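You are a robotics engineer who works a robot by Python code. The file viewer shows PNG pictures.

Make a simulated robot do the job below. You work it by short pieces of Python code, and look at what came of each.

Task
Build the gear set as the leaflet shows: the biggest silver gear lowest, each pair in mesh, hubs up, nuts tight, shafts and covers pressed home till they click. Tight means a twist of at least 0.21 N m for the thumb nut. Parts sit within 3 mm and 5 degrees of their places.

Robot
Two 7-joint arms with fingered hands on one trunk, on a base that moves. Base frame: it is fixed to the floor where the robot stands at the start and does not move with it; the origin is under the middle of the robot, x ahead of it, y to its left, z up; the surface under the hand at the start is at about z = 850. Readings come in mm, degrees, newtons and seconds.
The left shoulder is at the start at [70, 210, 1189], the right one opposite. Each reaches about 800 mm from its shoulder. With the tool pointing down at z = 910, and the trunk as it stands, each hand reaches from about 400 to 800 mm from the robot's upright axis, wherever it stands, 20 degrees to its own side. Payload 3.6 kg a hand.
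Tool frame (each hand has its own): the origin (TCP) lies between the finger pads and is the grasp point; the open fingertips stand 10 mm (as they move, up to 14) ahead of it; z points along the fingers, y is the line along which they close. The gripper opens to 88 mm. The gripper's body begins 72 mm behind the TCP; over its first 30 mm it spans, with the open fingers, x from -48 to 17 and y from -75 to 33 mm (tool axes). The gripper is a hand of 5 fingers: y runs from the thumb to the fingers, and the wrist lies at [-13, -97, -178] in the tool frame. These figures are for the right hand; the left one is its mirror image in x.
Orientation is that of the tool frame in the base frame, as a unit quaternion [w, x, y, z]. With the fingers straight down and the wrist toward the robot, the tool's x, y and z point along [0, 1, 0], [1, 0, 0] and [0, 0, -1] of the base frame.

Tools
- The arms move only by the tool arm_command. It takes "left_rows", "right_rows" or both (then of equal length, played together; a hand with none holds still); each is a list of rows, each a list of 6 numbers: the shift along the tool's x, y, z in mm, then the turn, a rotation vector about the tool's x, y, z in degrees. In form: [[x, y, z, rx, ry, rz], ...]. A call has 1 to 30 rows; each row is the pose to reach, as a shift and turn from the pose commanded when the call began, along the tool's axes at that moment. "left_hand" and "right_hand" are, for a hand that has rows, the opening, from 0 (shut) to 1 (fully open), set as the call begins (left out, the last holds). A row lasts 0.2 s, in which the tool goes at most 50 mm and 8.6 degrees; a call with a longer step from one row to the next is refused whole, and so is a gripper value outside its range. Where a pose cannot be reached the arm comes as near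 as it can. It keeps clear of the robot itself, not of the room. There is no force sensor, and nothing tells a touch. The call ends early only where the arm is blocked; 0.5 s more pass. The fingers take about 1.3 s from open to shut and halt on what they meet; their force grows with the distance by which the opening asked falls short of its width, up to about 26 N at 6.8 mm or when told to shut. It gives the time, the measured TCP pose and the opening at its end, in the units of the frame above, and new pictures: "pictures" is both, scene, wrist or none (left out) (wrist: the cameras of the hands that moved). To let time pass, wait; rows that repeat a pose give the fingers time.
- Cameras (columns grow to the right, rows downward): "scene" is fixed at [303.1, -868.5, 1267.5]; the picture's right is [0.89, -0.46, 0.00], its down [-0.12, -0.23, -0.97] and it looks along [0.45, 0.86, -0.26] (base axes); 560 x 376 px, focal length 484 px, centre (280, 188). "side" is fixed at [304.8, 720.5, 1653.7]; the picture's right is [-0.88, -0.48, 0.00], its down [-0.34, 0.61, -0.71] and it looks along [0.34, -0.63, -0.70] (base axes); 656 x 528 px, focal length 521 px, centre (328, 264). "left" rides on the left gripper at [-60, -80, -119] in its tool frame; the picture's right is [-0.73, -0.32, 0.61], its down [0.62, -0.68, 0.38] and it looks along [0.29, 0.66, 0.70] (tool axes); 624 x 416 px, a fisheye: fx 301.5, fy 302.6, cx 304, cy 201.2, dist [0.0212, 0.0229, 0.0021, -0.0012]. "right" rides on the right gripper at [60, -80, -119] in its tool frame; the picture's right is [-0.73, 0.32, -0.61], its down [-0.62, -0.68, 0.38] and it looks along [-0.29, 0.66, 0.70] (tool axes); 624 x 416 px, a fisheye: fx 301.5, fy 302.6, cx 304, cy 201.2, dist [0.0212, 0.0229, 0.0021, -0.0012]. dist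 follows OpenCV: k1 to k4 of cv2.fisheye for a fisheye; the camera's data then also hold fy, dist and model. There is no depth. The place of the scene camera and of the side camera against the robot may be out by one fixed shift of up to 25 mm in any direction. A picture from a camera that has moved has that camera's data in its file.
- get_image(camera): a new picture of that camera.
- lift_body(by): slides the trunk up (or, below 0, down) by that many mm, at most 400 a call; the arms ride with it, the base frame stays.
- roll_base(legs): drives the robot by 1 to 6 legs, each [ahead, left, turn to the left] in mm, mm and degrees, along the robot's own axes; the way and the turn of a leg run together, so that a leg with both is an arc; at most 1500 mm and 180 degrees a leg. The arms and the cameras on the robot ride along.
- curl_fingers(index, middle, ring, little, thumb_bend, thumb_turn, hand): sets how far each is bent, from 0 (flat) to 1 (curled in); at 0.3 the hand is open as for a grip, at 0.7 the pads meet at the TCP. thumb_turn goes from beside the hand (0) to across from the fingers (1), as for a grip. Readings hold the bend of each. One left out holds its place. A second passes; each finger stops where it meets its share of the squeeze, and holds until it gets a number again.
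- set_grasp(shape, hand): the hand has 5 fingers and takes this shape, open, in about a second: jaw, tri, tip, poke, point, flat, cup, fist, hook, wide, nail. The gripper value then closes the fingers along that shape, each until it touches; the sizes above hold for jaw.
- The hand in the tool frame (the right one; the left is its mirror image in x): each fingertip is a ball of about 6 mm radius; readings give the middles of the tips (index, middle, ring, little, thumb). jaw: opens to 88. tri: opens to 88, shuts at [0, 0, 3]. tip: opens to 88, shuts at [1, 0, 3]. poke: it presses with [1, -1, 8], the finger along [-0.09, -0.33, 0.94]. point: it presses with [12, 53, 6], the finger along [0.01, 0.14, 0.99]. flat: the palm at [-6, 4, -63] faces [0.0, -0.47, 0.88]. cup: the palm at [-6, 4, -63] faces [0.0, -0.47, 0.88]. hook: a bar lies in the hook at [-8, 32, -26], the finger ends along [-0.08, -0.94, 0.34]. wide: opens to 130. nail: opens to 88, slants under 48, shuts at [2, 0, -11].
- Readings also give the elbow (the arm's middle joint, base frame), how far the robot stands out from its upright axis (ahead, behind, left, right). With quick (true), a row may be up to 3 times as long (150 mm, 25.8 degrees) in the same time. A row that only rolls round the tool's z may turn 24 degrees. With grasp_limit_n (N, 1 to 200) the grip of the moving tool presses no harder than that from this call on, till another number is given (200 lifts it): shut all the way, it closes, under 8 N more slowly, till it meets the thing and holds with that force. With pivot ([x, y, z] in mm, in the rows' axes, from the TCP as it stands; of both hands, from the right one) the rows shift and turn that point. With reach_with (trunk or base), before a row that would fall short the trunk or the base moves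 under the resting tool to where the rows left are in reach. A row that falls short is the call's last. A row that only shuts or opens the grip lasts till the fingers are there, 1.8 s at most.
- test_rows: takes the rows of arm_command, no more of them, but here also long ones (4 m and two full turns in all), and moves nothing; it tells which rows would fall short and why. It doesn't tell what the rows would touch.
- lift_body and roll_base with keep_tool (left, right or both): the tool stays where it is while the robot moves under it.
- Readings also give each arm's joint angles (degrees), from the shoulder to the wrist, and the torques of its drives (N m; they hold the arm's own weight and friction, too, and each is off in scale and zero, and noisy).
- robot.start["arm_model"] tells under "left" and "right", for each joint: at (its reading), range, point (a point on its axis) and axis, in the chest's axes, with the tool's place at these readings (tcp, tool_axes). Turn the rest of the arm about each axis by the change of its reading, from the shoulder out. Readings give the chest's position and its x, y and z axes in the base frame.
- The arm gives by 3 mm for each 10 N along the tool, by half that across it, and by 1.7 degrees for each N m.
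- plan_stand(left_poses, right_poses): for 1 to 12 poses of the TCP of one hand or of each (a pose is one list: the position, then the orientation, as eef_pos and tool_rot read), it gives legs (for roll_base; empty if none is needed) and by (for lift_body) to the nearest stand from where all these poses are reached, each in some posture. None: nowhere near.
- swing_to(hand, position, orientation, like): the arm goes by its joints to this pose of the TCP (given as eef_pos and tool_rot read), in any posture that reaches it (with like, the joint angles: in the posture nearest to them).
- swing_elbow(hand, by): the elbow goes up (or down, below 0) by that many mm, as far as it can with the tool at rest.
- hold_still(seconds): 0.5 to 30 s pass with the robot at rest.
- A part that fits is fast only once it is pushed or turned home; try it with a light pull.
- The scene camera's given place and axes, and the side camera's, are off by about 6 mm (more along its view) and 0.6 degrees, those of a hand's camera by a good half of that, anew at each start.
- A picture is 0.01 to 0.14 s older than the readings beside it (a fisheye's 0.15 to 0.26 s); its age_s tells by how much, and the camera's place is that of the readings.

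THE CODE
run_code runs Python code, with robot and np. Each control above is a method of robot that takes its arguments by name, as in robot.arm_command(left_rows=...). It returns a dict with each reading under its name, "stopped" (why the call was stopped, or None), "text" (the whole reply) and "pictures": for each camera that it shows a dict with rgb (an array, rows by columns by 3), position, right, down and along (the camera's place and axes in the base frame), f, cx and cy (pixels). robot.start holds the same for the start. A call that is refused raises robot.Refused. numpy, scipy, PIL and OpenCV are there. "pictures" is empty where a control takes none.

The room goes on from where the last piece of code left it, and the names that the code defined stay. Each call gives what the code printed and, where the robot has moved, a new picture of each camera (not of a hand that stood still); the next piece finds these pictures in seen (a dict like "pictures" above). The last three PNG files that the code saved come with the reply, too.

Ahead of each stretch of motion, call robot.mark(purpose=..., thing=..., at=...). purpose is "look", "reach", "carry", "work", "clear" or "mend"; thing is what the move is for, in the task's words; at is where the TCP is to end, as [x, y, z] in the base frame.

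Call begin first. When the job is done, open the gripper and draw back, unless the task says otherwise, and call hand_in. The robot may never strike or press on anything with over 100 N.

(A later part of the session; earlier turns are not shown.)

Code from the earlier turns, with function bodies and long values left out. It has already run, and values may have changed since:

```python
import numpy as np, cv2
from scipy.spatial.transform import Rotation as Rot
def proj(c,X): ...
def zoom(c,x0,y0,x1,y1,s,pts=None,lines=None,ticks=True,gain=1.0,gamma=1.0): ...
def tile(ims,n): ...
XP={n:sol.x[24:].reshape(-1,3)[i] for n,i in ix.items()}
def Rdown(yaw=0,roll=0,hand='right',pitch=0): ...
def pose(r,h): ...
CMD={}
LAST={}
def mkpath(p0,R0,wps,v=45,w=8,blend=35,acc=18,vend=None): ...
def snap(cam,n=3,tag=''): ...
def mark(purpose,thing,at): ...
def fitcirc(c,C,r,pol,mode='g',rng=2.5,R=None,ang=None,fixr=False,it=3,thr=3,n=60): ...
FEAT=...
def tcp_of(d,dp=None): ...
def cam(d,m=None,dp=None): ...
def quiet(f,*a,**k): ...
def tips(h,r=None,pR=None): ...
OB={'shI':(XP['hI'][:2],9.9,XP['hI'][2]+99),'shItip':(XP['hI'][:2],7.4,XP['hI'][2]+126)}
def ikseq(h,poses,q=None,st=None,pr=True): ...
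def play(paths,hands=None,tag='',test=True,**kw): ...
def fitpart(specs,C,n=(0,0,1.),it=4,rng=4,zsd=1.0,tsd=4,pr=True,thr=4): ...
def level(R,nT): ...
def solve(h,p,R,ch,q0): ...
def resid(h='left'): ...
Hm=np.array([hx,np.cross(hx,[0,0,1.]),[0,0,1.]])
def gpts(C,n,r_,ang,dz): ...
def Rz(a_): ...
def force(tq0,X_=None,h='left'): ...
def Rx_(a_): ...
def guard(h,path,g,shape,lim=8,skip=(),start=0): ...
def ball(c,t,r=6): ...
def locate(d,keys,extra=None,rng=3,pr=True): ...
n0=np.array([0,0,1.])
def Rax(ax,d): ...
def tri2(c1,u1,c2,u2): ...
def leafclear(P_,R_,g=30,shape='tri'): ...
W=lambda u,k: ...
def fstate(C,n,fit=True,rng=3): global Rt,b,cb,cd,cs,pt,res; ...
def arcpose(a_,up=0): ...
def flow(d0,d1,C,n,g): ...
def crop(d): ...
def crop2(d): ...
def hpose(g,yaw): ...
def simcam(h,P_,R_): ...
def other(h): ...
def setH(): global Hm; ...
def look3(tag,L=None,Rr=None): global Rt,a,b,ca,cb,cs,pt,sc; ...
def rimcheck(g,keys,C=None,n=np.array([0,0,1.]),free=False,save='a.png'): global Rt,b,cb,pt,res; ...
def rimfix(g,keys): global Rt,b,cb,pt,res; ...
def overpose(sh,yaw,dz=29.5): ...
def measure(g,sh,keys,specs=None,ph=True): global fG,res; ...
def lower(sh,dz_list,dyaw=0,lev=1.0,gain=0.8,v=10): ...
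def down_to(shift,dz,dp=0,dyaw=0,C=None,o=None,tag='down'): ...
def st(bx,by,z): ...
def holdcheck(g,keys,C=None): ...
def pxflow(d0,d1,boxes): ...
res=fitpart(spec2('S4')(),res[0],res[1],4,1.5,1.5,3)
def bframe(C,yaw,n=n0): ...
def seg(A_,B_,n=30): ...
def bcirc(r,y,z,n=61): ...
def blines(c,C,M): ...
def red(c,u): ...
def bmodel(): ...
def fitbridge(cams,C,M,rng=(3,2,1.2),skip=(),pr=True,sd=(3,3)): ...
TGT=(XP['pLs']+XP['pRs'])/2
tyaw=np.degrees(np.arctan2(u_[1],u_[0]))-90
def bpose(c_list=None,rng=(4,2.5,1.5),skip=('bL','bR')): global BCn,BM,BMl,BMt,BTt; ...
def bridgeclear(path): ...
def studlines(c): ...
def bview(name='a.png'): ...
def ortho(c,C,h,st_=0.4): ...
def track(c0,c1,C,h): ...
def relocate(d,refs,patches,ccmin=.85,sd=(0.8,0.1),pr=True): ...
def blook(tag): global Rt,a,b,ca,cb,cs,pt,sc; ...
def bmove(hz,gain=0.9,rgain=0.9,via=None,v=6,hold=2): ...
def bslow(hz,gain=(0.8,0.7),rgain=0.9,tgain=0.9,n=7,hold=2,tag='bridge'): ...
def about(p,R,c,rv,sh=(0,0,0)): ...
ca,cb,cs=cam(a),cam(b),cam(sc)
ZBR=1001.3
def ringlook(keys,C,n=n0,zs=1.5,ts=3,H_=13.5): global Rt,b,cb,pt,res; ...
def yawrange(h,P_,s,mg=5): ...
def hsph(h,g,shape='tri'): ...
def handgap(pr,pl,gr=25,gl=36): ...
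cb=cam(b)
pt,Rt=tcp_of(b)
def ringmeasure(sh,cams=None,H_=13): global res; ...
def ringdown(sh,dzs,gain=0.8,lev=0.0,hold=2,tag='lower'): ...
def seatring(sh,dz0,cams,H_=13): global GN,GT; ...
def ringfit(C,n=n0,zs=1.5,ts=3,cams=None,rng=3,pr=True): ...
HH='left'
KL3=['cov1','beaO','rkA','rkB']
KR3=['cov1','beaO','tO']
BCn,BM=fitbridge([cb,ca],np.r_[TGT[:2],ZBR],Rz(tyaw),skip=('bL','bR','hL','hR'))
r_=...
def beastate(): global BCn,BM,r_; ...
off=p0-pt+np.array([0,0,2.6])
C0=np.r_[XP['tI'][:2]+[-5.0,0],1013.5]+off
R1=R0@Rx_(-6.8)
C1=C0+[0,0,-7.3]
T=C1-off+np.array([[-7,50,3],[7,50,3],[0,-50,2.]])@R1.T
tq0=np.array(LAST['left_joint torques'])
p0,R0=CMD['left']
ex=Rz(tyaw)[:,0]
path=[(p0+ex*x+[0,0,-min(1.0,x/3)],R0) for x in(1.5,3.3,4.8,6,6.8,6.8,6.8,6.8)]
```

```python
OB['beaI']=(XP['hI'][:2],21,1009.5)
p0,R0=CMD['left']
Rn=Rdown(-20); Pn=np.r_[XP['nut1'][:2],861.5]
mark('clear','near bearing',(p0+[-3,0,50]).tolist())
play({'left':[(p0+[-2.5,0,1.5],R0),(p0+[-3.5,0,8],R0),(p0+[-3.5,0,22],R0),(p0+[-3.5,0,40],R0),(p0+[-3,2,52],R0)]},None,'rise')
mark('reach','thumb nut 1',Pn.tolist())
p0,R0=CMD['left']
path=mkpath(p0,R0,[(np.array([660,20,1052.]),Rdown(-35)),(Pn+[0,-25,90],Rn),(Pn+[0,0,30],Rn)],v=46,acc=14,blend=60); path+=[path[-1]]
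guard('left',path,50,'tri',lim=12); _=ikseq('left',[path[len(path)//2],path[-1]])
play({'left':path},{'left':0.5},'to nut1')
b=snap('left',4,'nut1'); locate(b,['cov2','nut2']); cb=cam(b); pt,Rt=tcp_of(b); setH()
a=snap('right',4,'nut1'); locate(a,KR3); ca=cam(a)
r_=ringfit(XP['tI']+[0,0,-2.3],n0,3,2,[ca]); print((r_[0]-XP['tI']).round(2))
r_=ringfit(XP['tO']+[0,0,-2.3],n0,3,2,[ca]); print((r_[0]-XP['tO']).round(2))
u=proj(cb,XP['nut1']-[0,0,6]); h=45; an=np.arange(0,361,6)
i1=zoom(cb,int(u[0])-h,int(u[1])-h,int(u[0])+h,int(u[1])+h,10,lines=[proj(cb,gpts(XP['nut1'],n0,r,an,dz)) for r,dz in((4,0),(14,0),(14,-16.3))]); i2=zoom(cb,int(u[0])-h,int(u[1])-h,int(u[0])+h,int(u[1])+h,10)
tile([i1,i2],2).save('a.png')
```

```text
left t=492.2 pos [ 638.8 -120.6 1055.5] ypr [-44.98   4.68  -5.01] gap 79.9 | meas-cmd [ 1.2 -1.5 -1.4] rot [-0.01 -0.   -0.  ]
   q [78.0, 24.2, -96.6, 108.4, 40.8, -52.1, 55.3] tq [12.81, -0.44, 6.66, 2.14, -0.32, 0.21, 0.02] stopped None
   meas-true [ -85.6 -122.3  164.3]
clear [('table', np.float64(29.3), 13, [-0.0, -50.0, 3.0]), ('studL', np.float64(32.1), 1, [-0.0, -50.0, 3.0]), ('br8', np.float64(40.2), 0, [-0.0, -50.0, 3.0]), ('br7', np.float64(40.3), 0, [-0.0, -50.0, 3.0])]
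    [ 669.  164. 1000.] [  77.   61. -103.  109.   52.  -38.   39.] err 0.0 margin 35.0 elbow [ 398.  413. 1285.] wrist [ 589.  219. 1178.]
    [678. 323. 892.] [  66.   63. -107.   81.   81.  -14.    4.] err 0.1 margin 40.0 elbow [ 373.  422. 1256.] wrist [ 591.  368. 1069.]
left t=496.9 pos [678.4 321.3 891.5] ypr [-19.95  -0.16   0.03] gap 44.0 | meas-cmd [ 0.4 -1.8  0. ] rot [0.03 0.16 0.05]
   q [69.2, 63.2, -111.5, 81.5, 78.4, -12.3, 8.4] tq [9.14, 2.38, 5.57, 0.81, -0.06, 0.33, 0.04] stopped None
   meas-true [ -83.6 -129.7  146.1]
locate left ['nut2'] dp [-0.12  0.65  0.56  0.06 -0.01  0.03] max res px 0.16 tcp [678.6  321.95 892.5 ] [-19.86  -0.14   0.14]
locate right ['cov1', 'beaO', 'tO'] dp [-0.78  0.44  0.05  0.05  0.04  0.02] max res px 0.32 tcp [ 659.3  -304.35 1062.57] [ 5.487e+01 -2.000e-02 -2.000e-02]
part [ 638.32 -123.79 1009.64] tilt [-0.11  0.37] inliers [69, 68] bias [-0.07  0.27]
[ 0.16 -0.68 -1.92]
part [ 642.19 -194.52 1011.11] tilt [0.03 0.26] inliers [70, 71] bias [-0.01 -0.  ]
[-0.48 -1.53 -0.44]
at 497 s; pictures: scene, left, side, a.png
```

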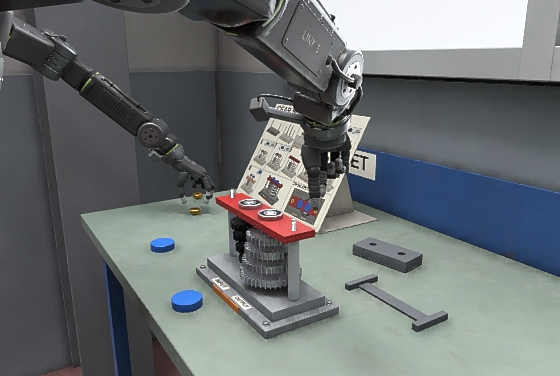

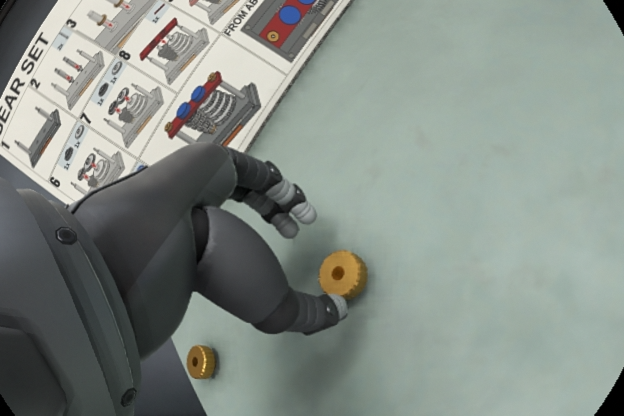

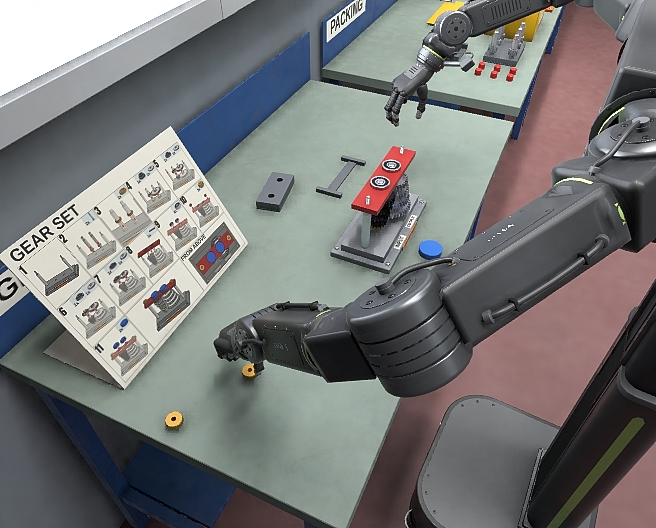

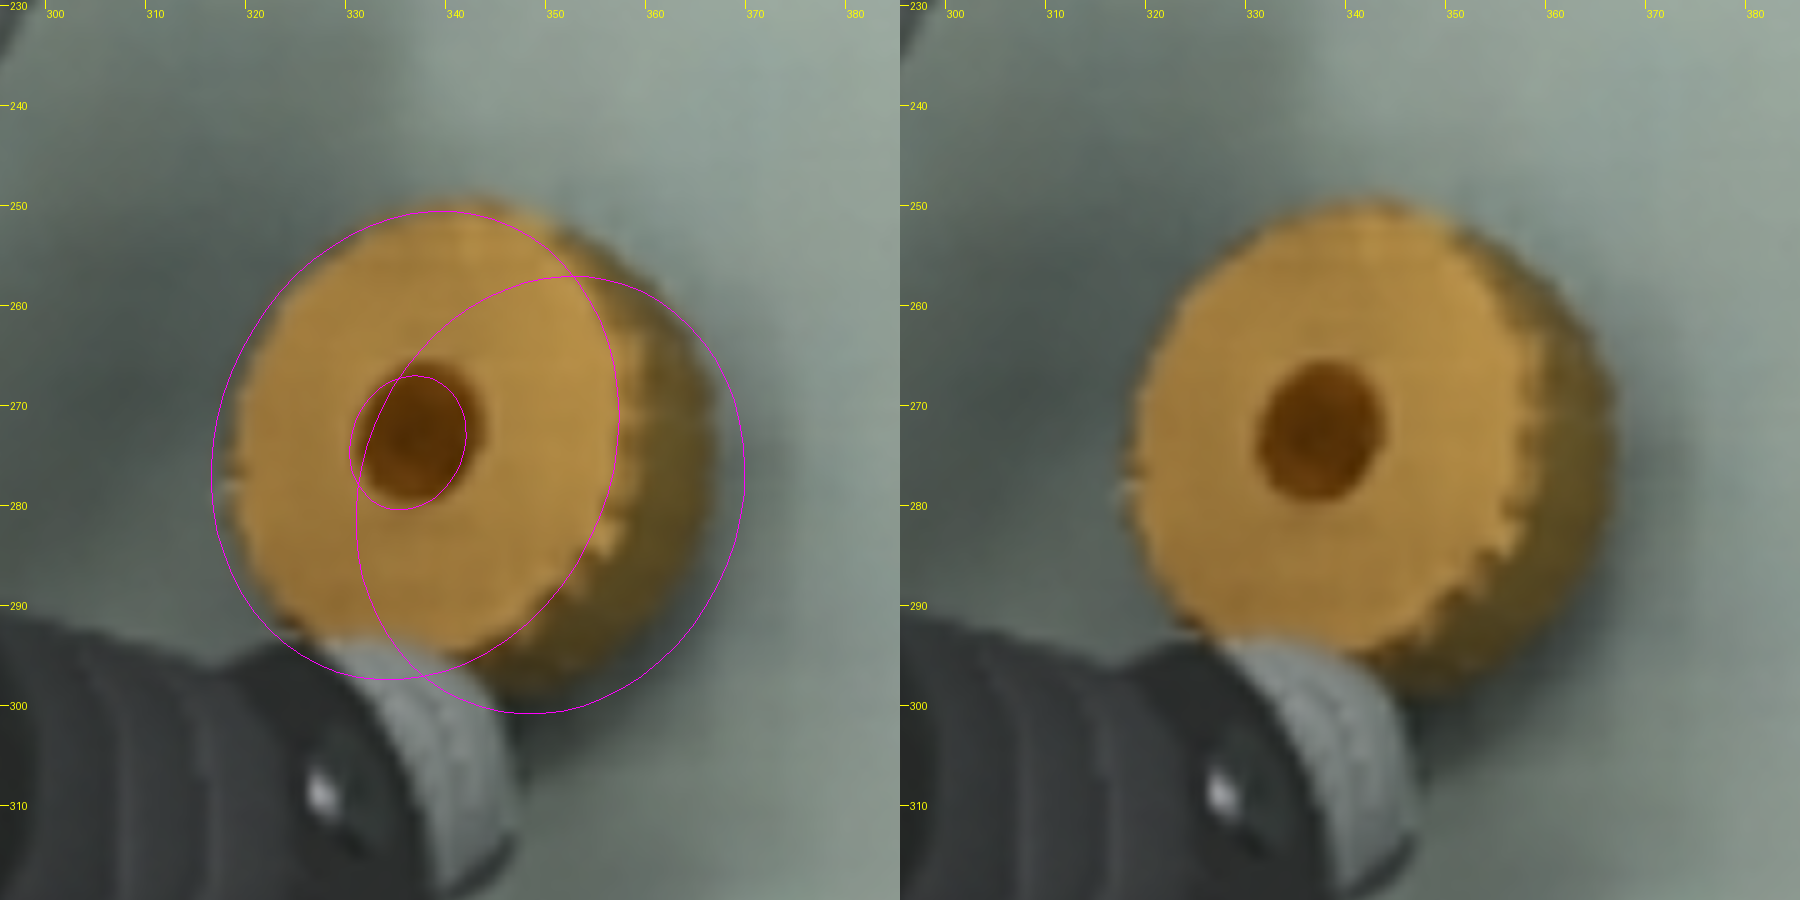

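```python
f=fitcirc(cb,XP['nut1'],4.2,1,'R',2); print(f['C'],f['r']); Cn=f['C']
ims=[]
sc=snap('scene',4,'nut'); cs=cam(sc); sd=snap('side',4,'nut'); cd=cam(sd)
for c,C,h in((cb,Cn,32),(cb,XP['nut2'],24),(cs,XP['nut1'],16),(cd,XP['nut2'],16)):
    u=proj(c,C-[0,0,7])
    ims.append(zoom(c,int(u[0])-h,int(u[1])-h,int(u[0])+h,int(u[1])+h,230/h,lines=[proj(c,gpts(C,n0,r,an,dz)) for r,dz in((4.2,0),(14,0),(14,-11),(8,-16.3))],gamma=.7))
for c,C,h in((cb,Cn,32),(cb,XP['nut2'],24),(cs,XP['nut1'],16),(cd,XP['nut2'],16)):
    u=proj(c,C-[0,0,7]); ims.append(zoom(c,int(u[0])-h,int(u[1])-h,int(u[0])+h,int(u[1])+h,230/h,gamma=.7))
tile(ims,4).save('a.png')
zoom(cb,90,70,200,200,7).save('b.png')
```

```text
[677.76815827 322.19486151 866.74378544] 4.223339599302733
at 497 s; pictures: a.png, b.png
```

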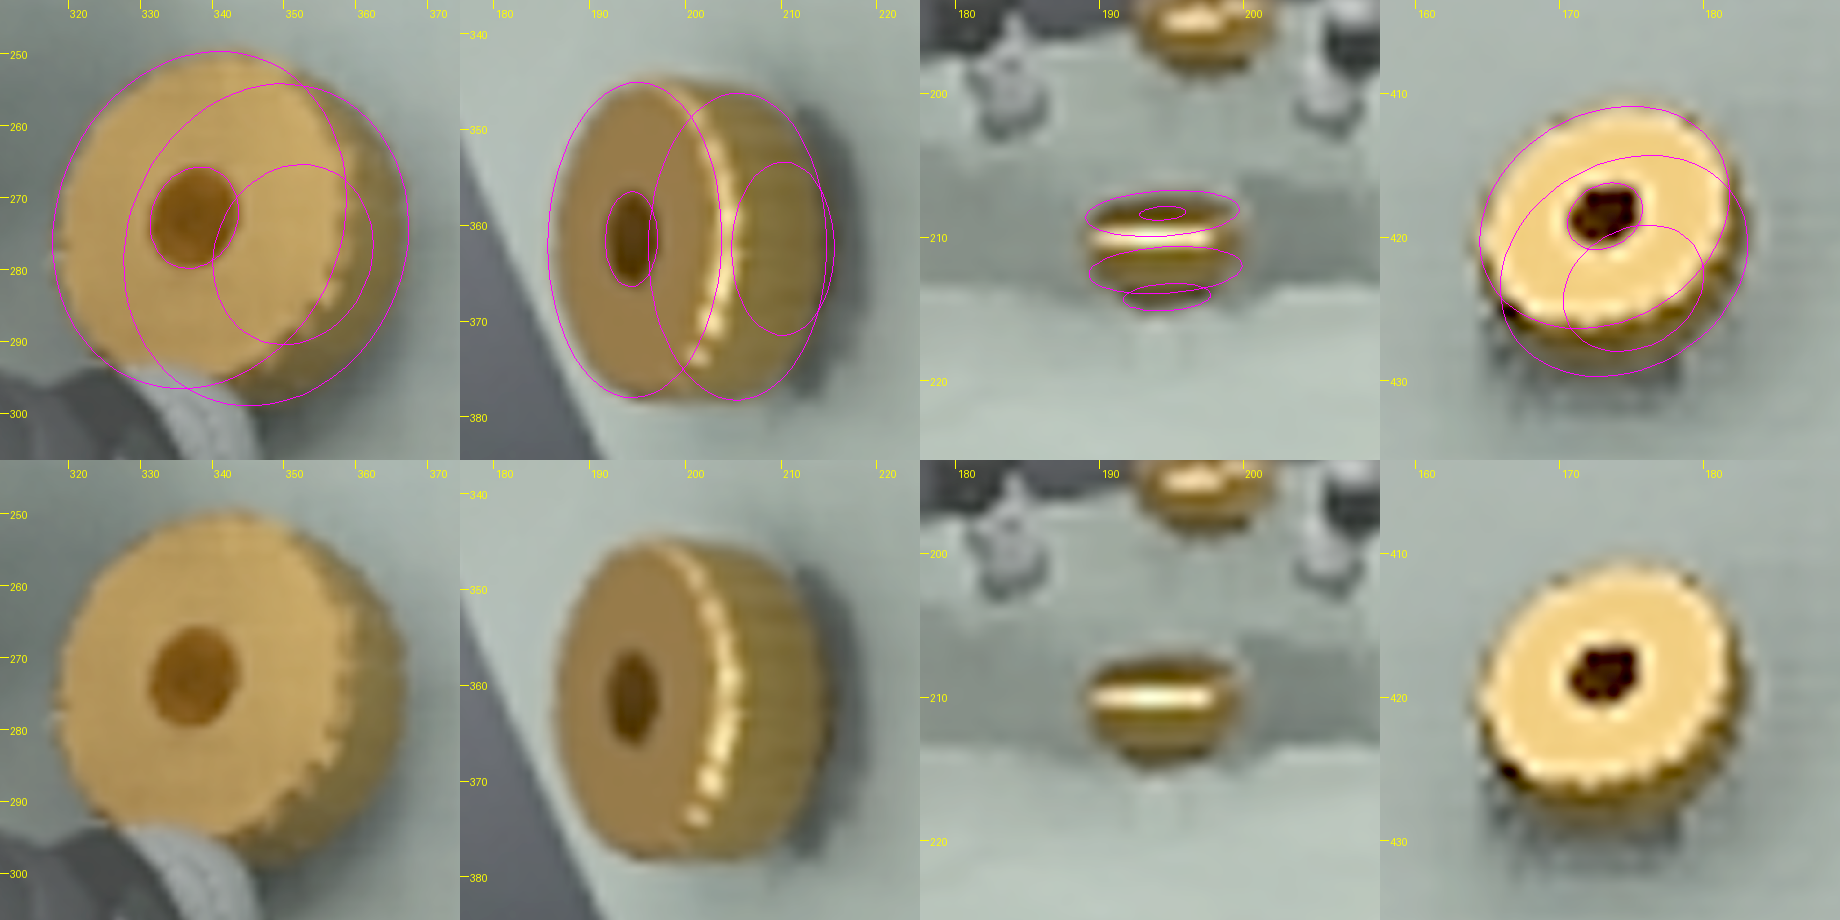

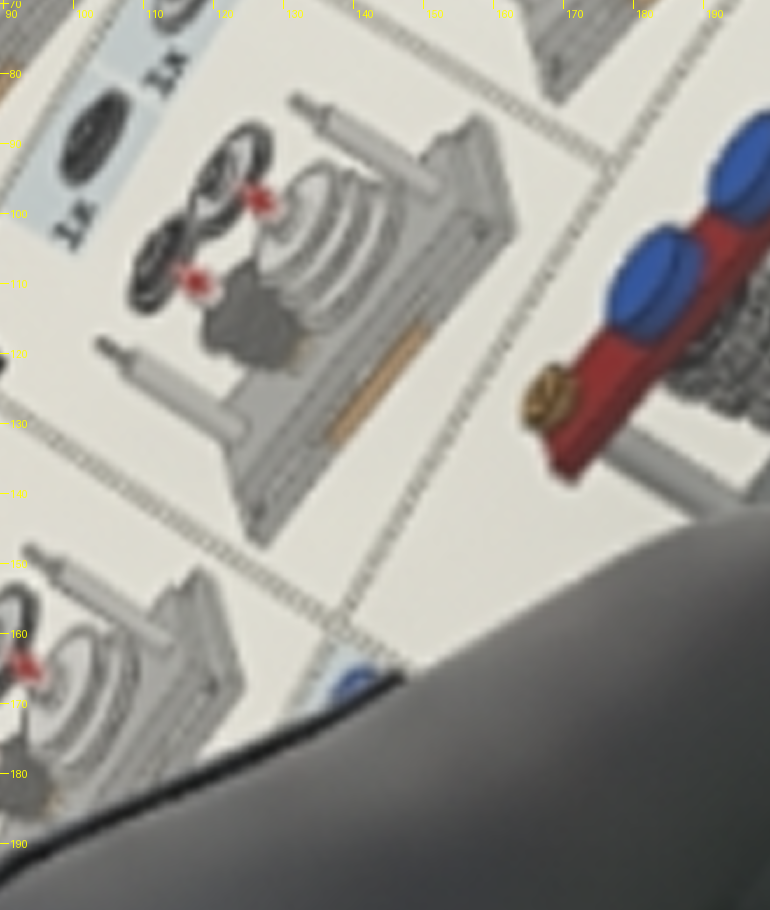

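```python
def nutfit(C,n=n0,zs=1.0,ts=3,cams=None,rng=2.5,pr=True):
    sp=[]
    for c in (cams or [cb]): sp+=[(c,4.2,0,1,'R',0),(c,13.9,-0.3,-1,'brass',-1),(c,13.9,-10.7,-1,'brass',1)]
    r_=quiet(fitpart,sp,C,n,4,rng,zs,ts); return fitpart(sp,r_[0],r_[1],4,1.2,zs,ts,pr)
def nutlook(keys,C,n=n0,zs=1.0,ts=3):
    global b,cb,pt,Rt,res
    b=snap(HH,4,'nut'); locate(b,keys); cb=cam(b); pt,Rt=tcp_of(b); setH()
    res=nutfit(C,n,zs,ts); T=tips(HH,pR=(pt,Rt))
    print('in tool',(Rt.T@(res[0]-pt)).round(2),'tips (r,x,under top)',[(round(float(np.hypot(*t[:2])),1),round(float(Hm[0]@t),1),round(float(-t@res[1]),1)) for t in (T-res[0])[[0,1,4]]],'gap',LAST[HH+'_finger_gap'])
    u=proj(cb,res[0]-[0,0,6]); h=60
    zoom(cb,int(u[0])-h,int(u[1])-h,int(u[0])+h,int(u[1])+h,6,lines=[proj(cb,gpts(res[0],res[1],r,an,dz)) for r,dz in((4.2,0),(14,0),(14,-11))]+[ball(cb,t) for t in T[[0,1,4]]],gamma=.8).save('a.png')
r_=nutfit(Cn,zs=.2,ts=.3); r_=nutfit(Cn,zs=2,ts=3)
p0,R0=CMD['left']; P1=p0+(np.r_[Cn[:2],864.0]-pt)
play({'left':mkpath(p0,R0,[(P1+[0,0,13],R0),(P1,R0)],v=12,acc=5,blend=3)+[(P1,R0)]*2},None,'down')
nutlook(['nut2'],Cn,zs=.2,ts=.3)
e=res[0]-pt; print(e)
assert abs(Hm[0]@e)<2.5 and abs(e[2]-2.7)<2.5
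P2=P1+np.r_[e[:2]*0.7,(e[2]-2.7)*0.7]
play({'left':[(P2,R0)]*6},{'left':0.0},'close',grasp_limit_n=8)
nutlook(['nut2'],res[0],zs=.3,ts=1); print(LAST['left_fingertips'])
GT=Rt.T@(res[0]-pt); GN=Rt.T@n0
```

```text
part [677.75 322.18 866.74] tilt [ 0.35 -0.03] inliers [71, 34, 30] bias [ 0.06 -0.15  0.04]
part [677.87 322.22 866.57] tilt [0.89 0.06] inliers [70, 34, 31] bias [ 0.09 -0.06  0.04]
left t=498.1 pos [677.2 321.3 863.4] ypr [-19.95  -0.16   0.03] gap 44.0 | meas-cmd [-0.  -2.1  0.4] rot [0.03 0.16 0.05]
   q [67.7, 59.6, -114.9, 76.6, 83.4, -7.5, 4.9] tq [9.29, 2.26, 4.88, 0.03, -0.08, 0.45, 0.05] stopped None
   meas-true [ -82.5 -131.4  146.3]
locate left ['nut2'] dp [ 0.11  0.41  1.73  0.07 -0.03  0.  ] max res px 0.22 tcp [677.43 321.19 864.79] [-19.92  -0.09   0.08]
part [677.87 322.41 866.7 ] tilt [ 0.25 -0.31] inliers [71, 35, 26] bias [-0.02 -0.2   0.11]
in tool [ 1.3  -0.01 -1.91] tips (r,x,under top) [(28.7, -8.1, 5.2), (28.7, 5.6, 4.6), (28.7, -1.5, 3.1)] gap 44.0
[0.43624182 1.22223486 1.90769073]
left t=500.0 pos [678.2 322.2 862.3] ypr [-19.95  -0.16   0.03] gap 22.2 | meas-cmd [ 0.7 -2.  -0.1] rot [0.03 0.16 0.05]
   q [67.5, 59.5, -115.0, 76.2, 85.2, -7.3, 3.2] tq [9.74, 3.28, 4.81, 0.16, 0.01, 0.38, 0.0] stopped None
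   meas-true [ -81.8 -131.4  145.8]
locate left ['nut2'] dp [-0.18  0.32  0.21  0.02 -0.01  0.03] max res px 0.08 tcp [678.1  323.16 862.67] [-19.93  -0.12   0.07]
part [679.47 323.65 866.36] tilt [0.59 0.71] inliers [72, 30, 21] bias [ 0.03 -0.11 -0.04]
in tool [ 0.92  1.12 -3.7 ] tips (r,x,under top) [(16.7, -8.3, 6.4), (17.0, 6.3, 6.1), (20.1, -1.0, 6.1)] gap 22.2
[[-7.4, 15.6, 2.6], [7.2, 16.9, 2.6], [21.3, -5.9, -51.8], [29.3, -6.3, -55.4], [-0.1, -18.9, 2.3]]
at 500 s; pictures: scene, left, side, a.png
```

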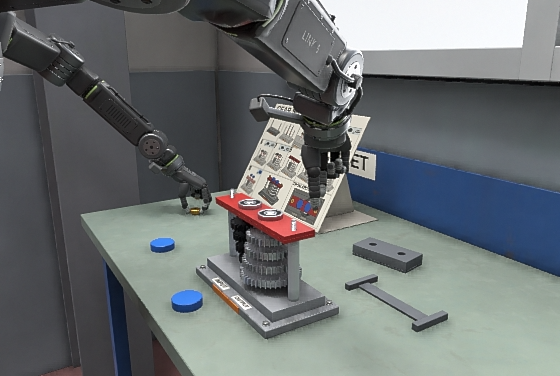

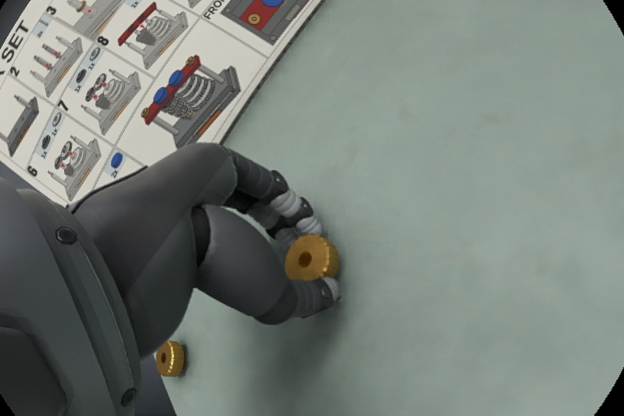

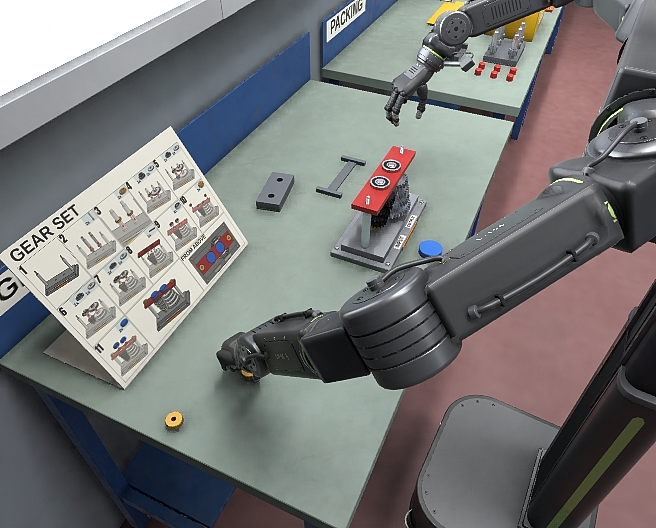

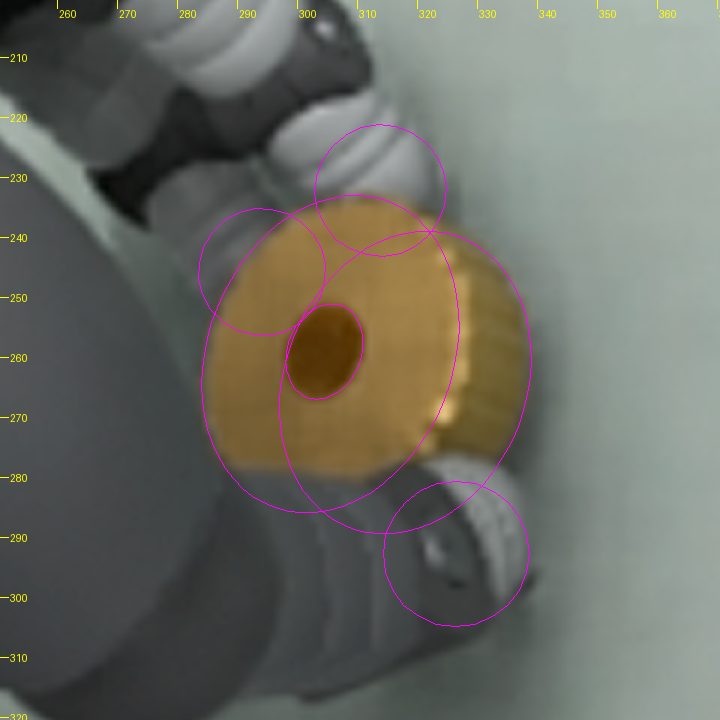

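```python
XP['tL']=XP['pLt']; XP['tR']=XP['pRt']
mark('carry','thumb nut 1 onto the left stud',(XP['pLt']+[0,0,10]).tolist())
XP['nut1_0']=XP.pop('nut1')
p0,R0=CMD['left']
play({'left':[(p0+[0,0,d_],R0) for d_ in(2,6,13,20,24)]},None,'lift')
p_,R_=pose(LAST,'left'); nutlook(['nut2'],p_+R_@GT,R_@GN,zs=1.0,ts=3)
assert np.linalg.norm(Rt.T@(res[0]-pt)-GT)<1.8 and res[1][2]>.998
ch=np.array(LAST['chest position'])
for yw in(-10,-20,-30,-60,-90,-110,-125):
    q,e,m=solve('left',np.r_[XP['pLs'][:2],1030],Rdown(yw),ch,[77,35,-98,115,48,-53,50]); print(yw,q.round(),round(e,1),round(m,1))
p0,R0=CMD['left']; P1,R1=overpose('L',-25,16+6)
path=mkpath(p0,R0,[(np.array([668,230,930.]),R0),(np.array([645,50,1046.]),R1),(P1+[2,22,11],R1),(P1+[0,0,5],R1),(P1,R1)],v=34,acc=7,blend=35); path+=[path[-1]]*2
guard('left',path,20,'tri',lim=10); _=ikseq('left',[path[i] for i in(4,8,-1)])
```

```text
left t=501.5 pos [676.9 323.6 886.9] ypr [-19.95  -0.07   0.09] gap 22.4 | meas-cmd [-0.6 -0.6  0.5] rot [0.09 0.07 0.05]
   q [70.0, 62.7, -113.7, 80.9, 79.2, -10.8, 8.2] tq [10.12, 3.04, 5.51, 0.83, 0.02, 0.33, 0.01] stopped None
   meas-true [ -84.3 -128.8  146.4]
locate left ['nut2'] dp [ 0.07 -0.7  -0.78 -0.06  0.02 -0.03] max res px 0.19 tcp [676.74 322.86 886.04] [-19.94  -0.09   0.06]
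part [678.52 323.63 889.25] tilt [1.05 0.93] inliers [70, 30, 20] bias [ 0.07 -0.04  0.05]
in tool [ 1.32  1.41 -3.21] tips (r,x,under top) [(16.7, -8.7, 5.9), (16.6, 5.9, 5.5), (20.4, -1.4, 5.7)] gap 22.4
-10 [ 73.  25. -95. 112.  34. -79.  84.] 0.0 2.2
-20 [ 74.  28. -95. 112.  36. -71.  74.] 0.0 10.2
-30 [ 75.  30. -96. 112.  40. -63.  64.] 0.0 18.3
-60 [  79.   33. -100.  105.   64.  -43.   22.] 0.0 38.5
-90 [ 67.  30. -82.  93.  90. -56. -34.] 0.0 25.1
-110 [ 64.  24. -74.  83.  97. -71. -59.] 0.0 10.2
-125 [ 66.  19. -74.  75. 102. -80. -75.] 0.0 1.0
clear [('studL', np.float64(16.0), 16, [7.0, 20.0, 3.0]), ('br8', np.float64(25.0), 16, [-0.0, -20.0, 3.0]), ('br7', np.float64(25.4), 16, [-7.0, 20.0, 3.0]), ('br6', np.float64(26.9), 16, [-7.0, 20.0, 3.0])]
    [668. 234. 929.] [ 65.  63. -99.  98.  46. -28.  41.] err 0.0 margin 46.0 elbow [ 374.  421. 1256.] wrist [ 582.  279. 1107.]
    [654. 124. 998.] [ 70.  57. -95. 113.  41. -48.  52.] err 0.0 margin 31.0 elbow [ 408.  401. 1262.] wrist [ 570.  173. 1176.]
    [ 632.  -54. 1036.] [ 72.  29. -93. 113.  38. -69.  67.] err 0.0 margin 12.0 elbow [ 496.  284. 1244.] wrist [ 5.500e+02 -1.000e+00  1.214e+03]
at 501 s; pictures: scene, left, side, a.png
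```

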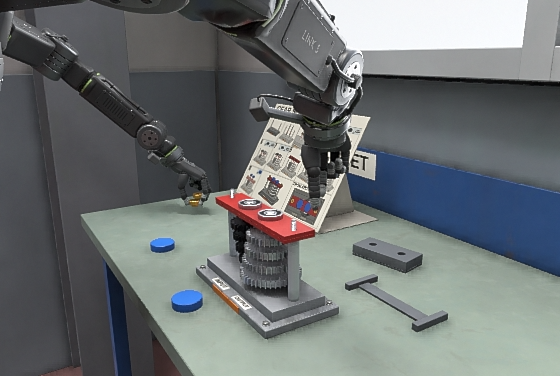

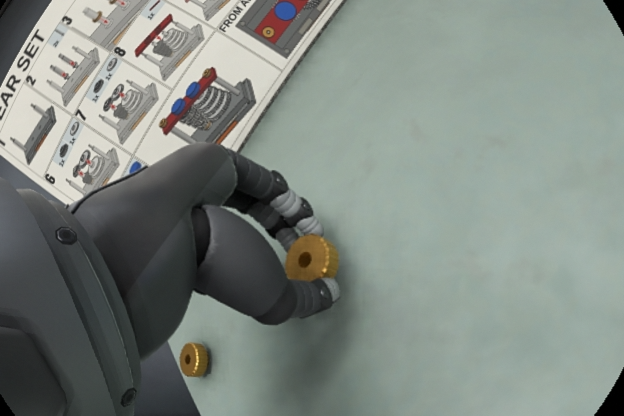

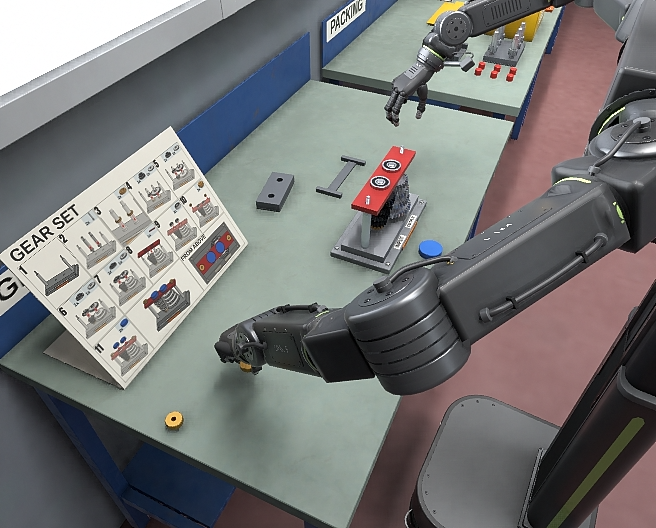

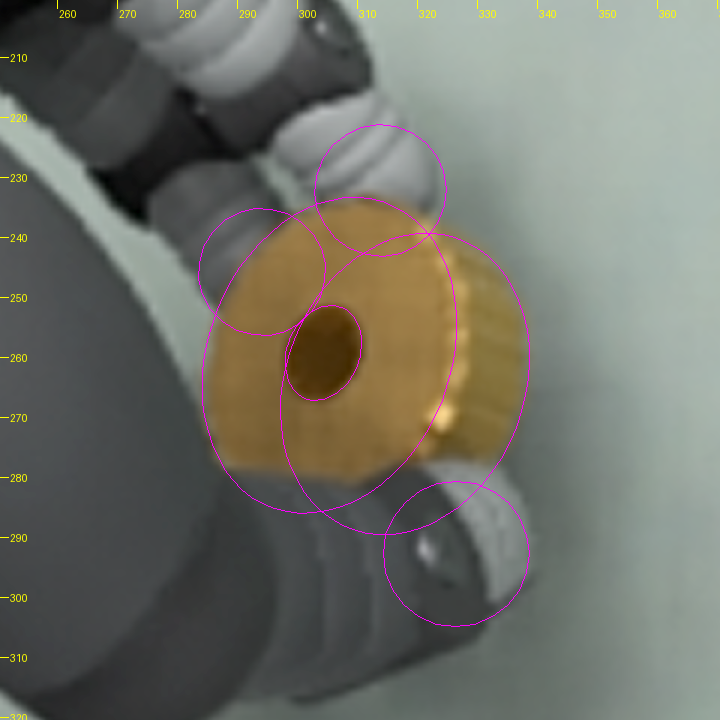

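```python
play({'left':path},None,'carry nut1')
XP['beaI']=np.r_[XP['hI'][:2]+[0.0,-0.2],1009.4]; FEAT['beaI']=(17.5,1,'g'); XP['beaO'][2]=1009.3
KL4=['cov1','beaO','beaI','rkA','rkB','cov2']; KR4=['cov1','beaO','beaI','cov2']
def nutmeasure(sh,cams=None,C=None,zs=0.7,ts=2,view=True):
    global res
    res=nutfit(pt+Rt@GT if C is None else C,Rt@GN if C is None else n0,zs=zs,ts=ts,cams=cams)
    top=res[0]-XP['t'+sh]; print('top',top.round(2),'bottom',(top-16*res[1]).round(2),'tilt',np.degrees(res[1][:2]).round(2),'in tool',(Rt.T@(res[0]-pt)).round(2),'resid',resid(HH).round(1))
    ims=[]
    for c in(cb,ca,cs):
        u=proj(c,res[0]-[0,0,12]); h=max(16,int(2.0*np.ptp(proj(c,gpts(res[0],n0,14,an,0)),axis=0).max()/2)+2)
        ls=[proj(c,gpts(res[0],res[1],r_,an,dz)) for r_,dz in((4.2,0),(14,0),(14,-11),(8,-16))]+[proj(c,gpts(XP['t'+sh],n0,3.2,an,0)),proj(c,gpts(np.r_[XP['t'+sh][:2],ZBR],n0,4.2,an,0))]
        ims.append(zoom(c,int(u[0])-h,int(u[1])-h,int(u[0])+h,int(u[1])+h,310/h,lines=ls,gamma=.8))
    tile(ims,3).save('a.png')
look3('nut over',L=KL4,Rr=KR4)
nutmeasure('L',[cb]); nutmeasure('L',[cb,ca])
```

```text
left t=506.2 pos [ 634.   -55.3 1036.5] ypr [-25.01  -0.29  -0.18] gap 22.4 | meas-cmd [ 1.7 -1.6  0.8] rot [-0.26  0.18 -0.  ]
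   q [72.7, 29.6, -92.9, 113.5, 37.5, -68.8, 68.1] tq [12.02, -0.3, 6.61, 2.54, -0.43, 0.18, -0.01] stopped None
   meas-true [ -84.8 -123.5  163. ]
locate right ['cov1', 'beaO', 'beaI'] dp [-0.6  -0.03 -0.37  0.02 -0.    0.02] max res px 0.22 tcp [ 658.92 -305.72 1062.63] [5.481e+01 3.000e-02 1.000e-02]
locate left ['cov1', 'beaO', 'beaI', 'rkA', 'rkB'] dp [-1.23 -1.1  -0.18  0.04 -0.07 -0.02] max res px 0.31 tcp [ 632.32  -56.17 1036.29] [-24.96  -0.11  -0.13]
part [ 634.36  -55.53 1039.24] tilt [0.77 0.84] inliers [72, 32, 18] bias [ 0.07 -0.08  0.04]
top [ 0.68 -2.23 21.84] bottom [ 0.47 -2.47  5.84] tilt [0.77 0.84] in tool [ 1.43  1.58 -2.95] resid [ 1.7 -1.6  0.8]
part [ 634.62  -55.48 1038.92] tilt [0.9  0.43] inliers [72, 32, 17, 7, 16] bias [ 0.09 -0.    0.08 -0.35 -0.57]
top [ 0.95 -2.18 21.52] bottom [ 0.69 -2.3   5.52] tilt [0.9  0.43] in tool [ 1.58  1.8  -2.63] resid [ 1.7 -1.6  0.8]
at 506 s; pictures: scene, left, side, a.png
```

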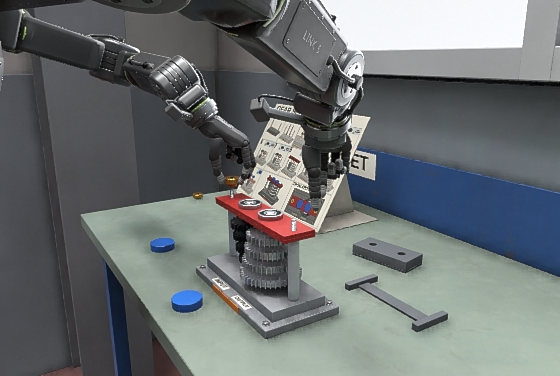

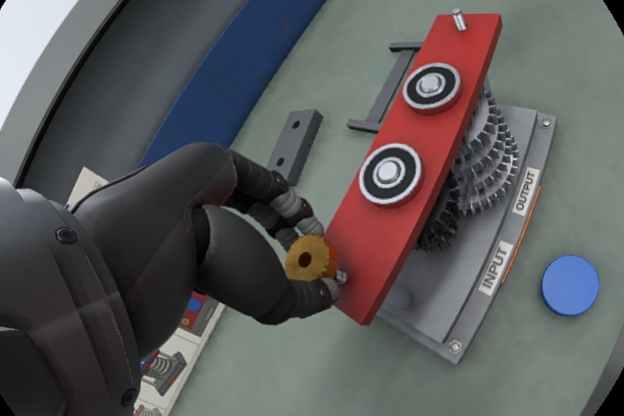

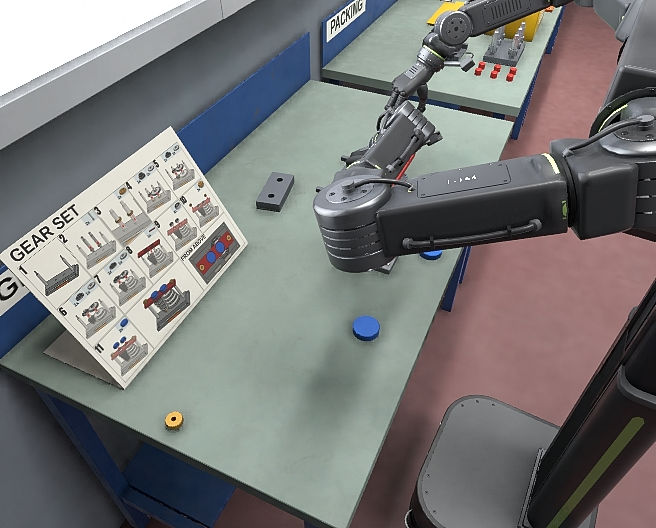

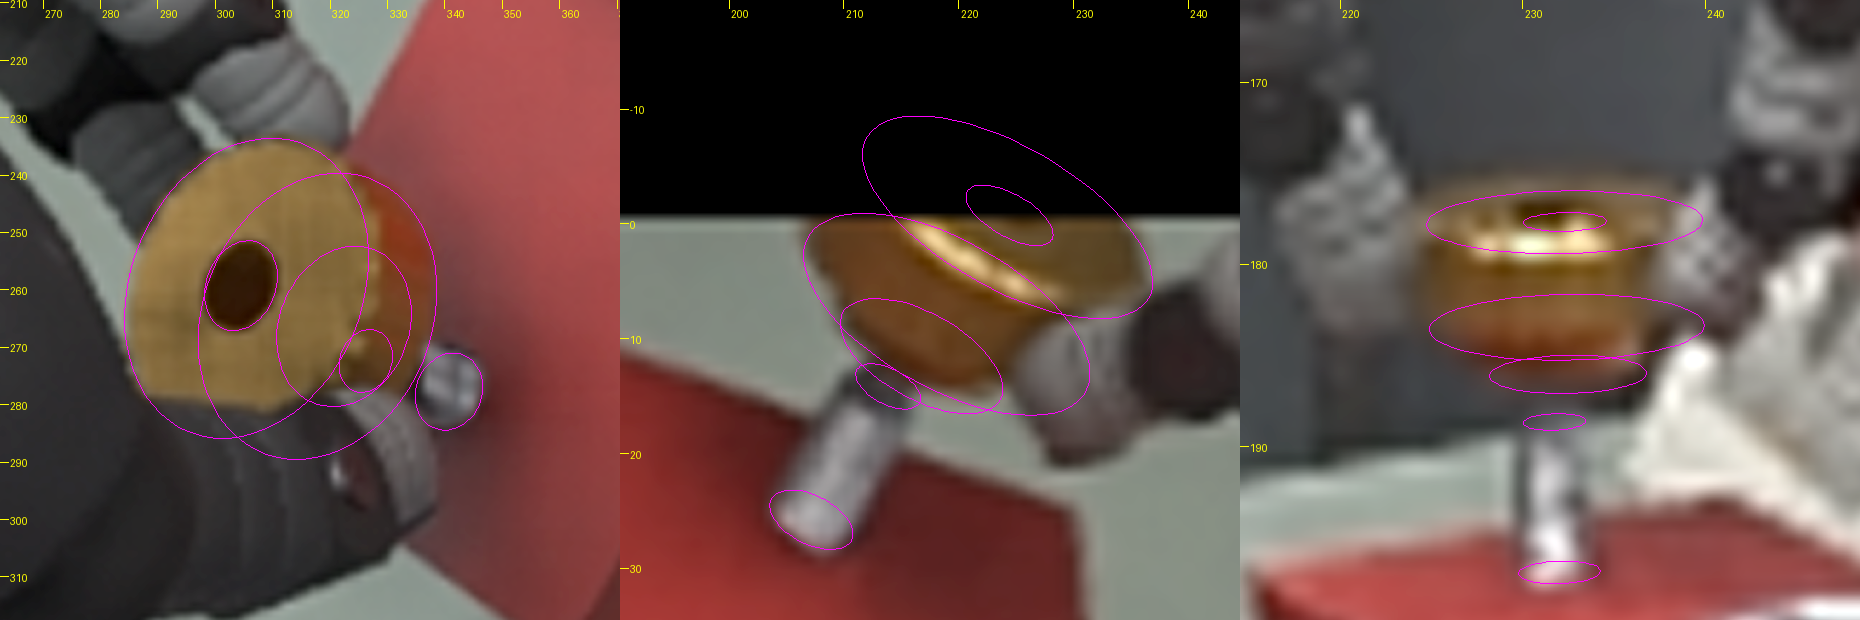

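```python
def nutdown(sh,dzs,gain=0.75,lev=0.0,hold=2,bias=(0,0),tag='lower'):
    p0,R0=CMD[HH]; top=res[0]-XP['t'+sh]; bot=top-16*res[1]-np.r_[bias,0]
    rv=Rot.from_matrix(level(np.eye(3),res[1])).as_rotvec()*lev; path=[]
    for i,dz in enumerate(dzs):
        s=min(1,(i+1)/2); path.append(about(p0,R0,p0+(res[0]-pt)-16*res[1],np.degrees(rv)*s,np.r_[-bot[:2]*gain*s,dz-bot[2]]))
    return play({HH:path+[path[-1]]*hold},None,tag)
res=quiet(nutfit,res[0],res[1],0.3,2,[cb,ca])
nutdown('L',[4.8,3.3,2,1.5],gain=0.7,lev=0.5,bias=(0.3,0))
look3('nut near',L=KL4,Rr=KR4)
nutmeasure('L',[cb]); nutmeasure('L',[cb,ca])
```

```text
left t=507.5 pos [ 632.7  -53.2 1032.9] ypr [-25.07   0.07   0.32] gap 22.4 | meas-cmd [ 0.8 -1.1  1.2] rot [-0.03  0.21 -0.07]
   q [72.3, 29.7, -93.2, 113.7, 36.8, -69.1, 68.2] tq [11.74, -0.4, 6.44, 2.33, -0.47, 0.1, 0.03] stopped None
   meas-true [ -85.5 -123.2  163.3]
locate right ['cov1', 'beaO', 'beaI'] dp [-0.69 -0.   -0.34  0.03  0.01  0.02] max res px 0.23 tcp [ 658.88 -305.72 1062.69] [54.81  0.07 -0.  ]
locate left ['cov1', 'beaO', 'beaI', 'rkA', 'rkB'] dp [-1.14 -0.04 -0.22  0.05 -0.04  0.05] max res px 0.32 tcp [ 631.36  -53.22 1032.63] [-24.99   0.08   0.38]
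part [ 633.21  -52.65 1035.8 ] tilt [0.61 0.25] inliers [72, 32, 18] bias [ 0.06 -0.12  0.05]
top [-0.46  0.65 18.41] bottom [-0.63  0.58  2.41] tilt [0.61 0.25] in tool [ 1.33  1.43 -3.17] resid [ 0.8 -1.1  1.2]
part [ 633.24  -52.65 1035.77] tilt [ 0.33 -0.06] inliers [72, 31, 18, 12, 8, 13] bias [ 0.05 -0.17  0.07 -1.12 -0.59 -0.27]
top [-0.43  0.65 18.37] bottom [-0.52  0.67  2.37] tilt [ 0.33 -0.06] in tool [ 1.33  1.46 -3.13] resid [ 0.8 -1.1  1.2]
at 508 s; pictures: scene, left, side, a.png
```

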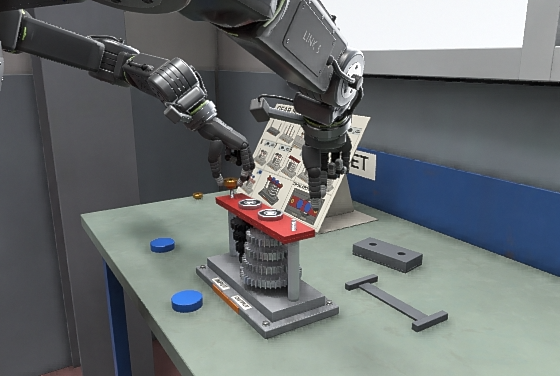

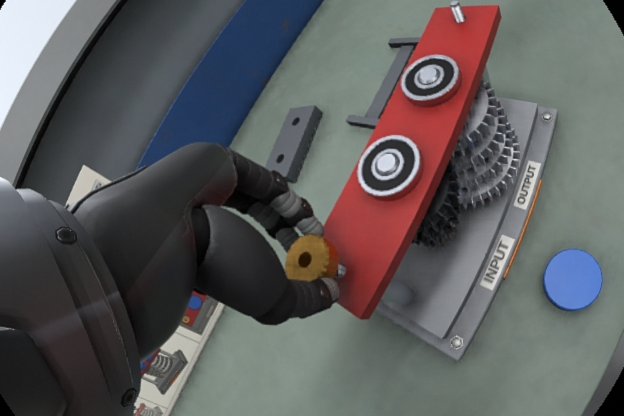

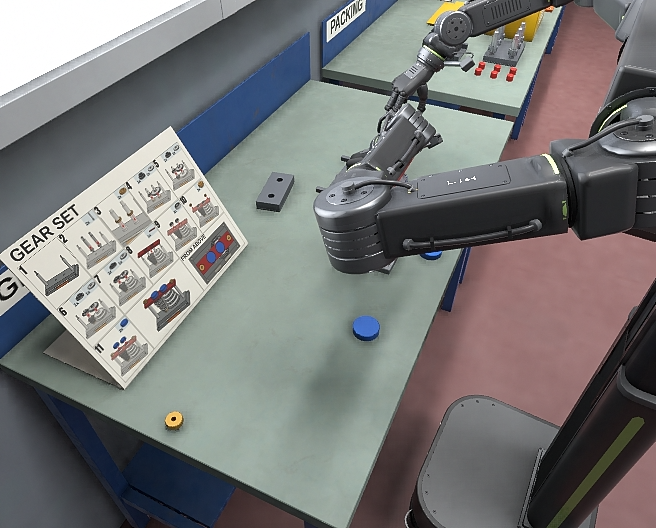

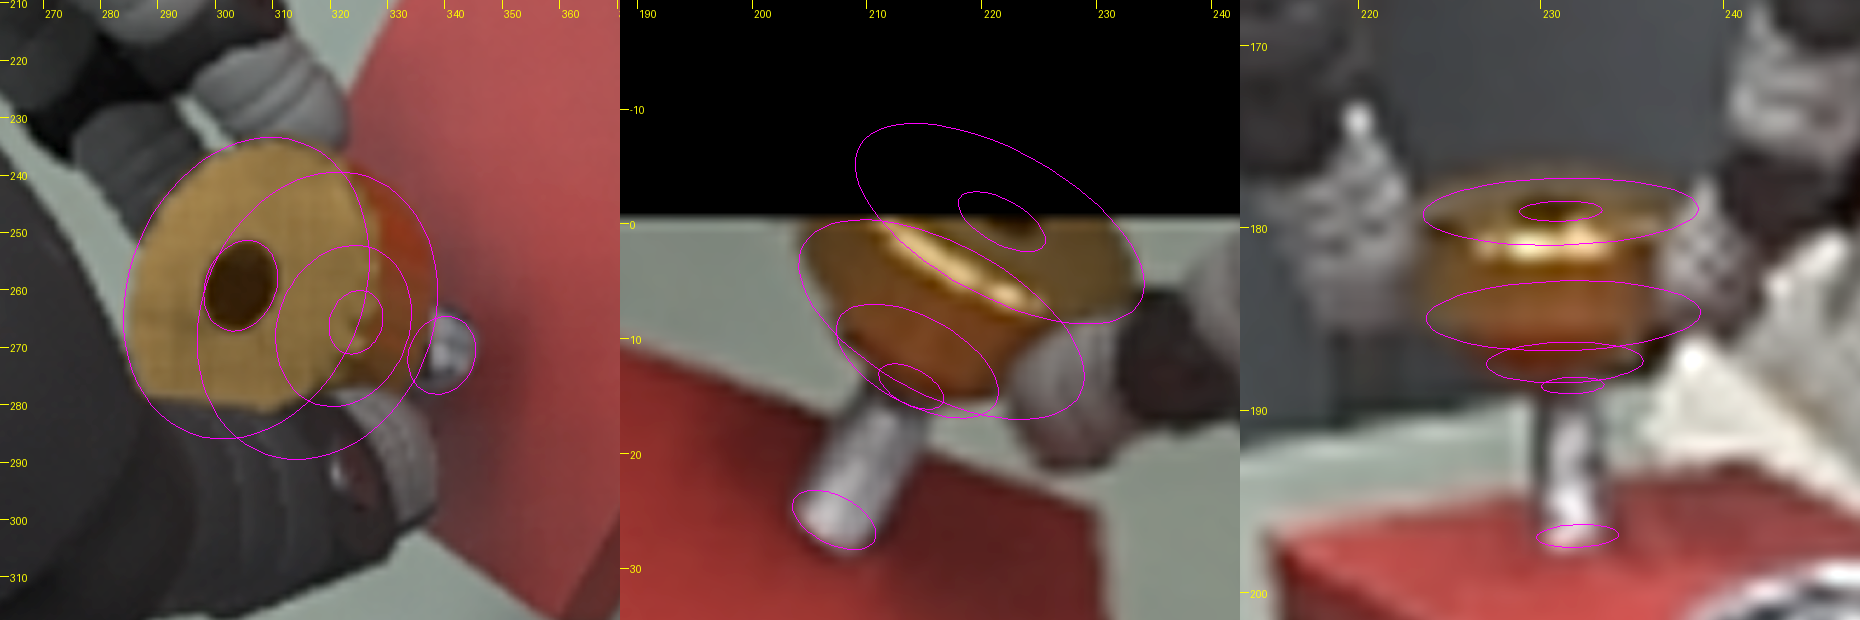

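```python
tq0=np.array(LAST['left_joint torques'])
nutdown('L',[1.8,0.8,-0.5,-2,-3.2],gain=0.7,lev=0.0,bias=(0.3,0))
look3('nut on',L=KL4,Rr=KR4)
nutmeasure('L',[cb]); nutmeasure('L',[cb,ca]); print(force(tq0))
```

```text
left t=509.0 pos [ 633.8  -53.1 1025.7] ypr [-25.07   0.07   0.32] gap 22.4 | meas-cmd [ 1.3 -0.5 -0.4] rot [-0.03  0.21 -0.07]
   q [71.7, 29.4, -93.5, 112.9, 36.1, -68.5, 68.1] tq [11.63, -1.23, 6.43, 2.32, -0.51, 0.12, 0.05] stopped None
   meas-true [ -84.7 -122.9  161.7]
locate right ['cov1', 'beaO', 'beaI', 'cov2'] dp [-0.57 -0.08 -0.38  0.05  0.03  0.08] max res px 0.23 tcp [ 659.   -305.74 1062.65] [5.486e+01 5.000e-02 3.000e-02]
locate left ['cov1', 'beaO', 'beaI', 'rkA', 'rkB'] dp [-0.82 -0.54  0.57  0.03 -0.01  0.03] max res px 0.49 tcp [ 632.7   -53.87 1026.74] [-24.99   0.08   0.36]
part [ 634.91  -53.22 1029.5 ] tilt [0.28 0.66] inliers [72, 29, 19] bias [ 0.07 -0.1   0.05]
top [ 1.24  0.08 12.1 ] bottom [ 1.16 -0.1  -3.9 ] tilt [0.28 0.66] in tool [ 1.54  1.72 -2.75] resid [ 1.3 -0.5 -0.4]
part [ 633.37  -53.57 1031.4 ] tilt [0.25 0.68] inliers [68, 31, 20, 53, 14, 16] bias [-0.04 -0.5  -0.31 -0.1  -0.3  -0.42]
top [-0.3  -0.27 14.  ] bottom [-0.37 -0.46 -2.  ] tilt [0.25 0.68] in tool [ 0.59  0.47 -4.65] resid [ 1.3 -0.5 -0.4]
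[-0.3  0.7  0.4]
at 509 s; pictures: scene, left, side, a.png
```

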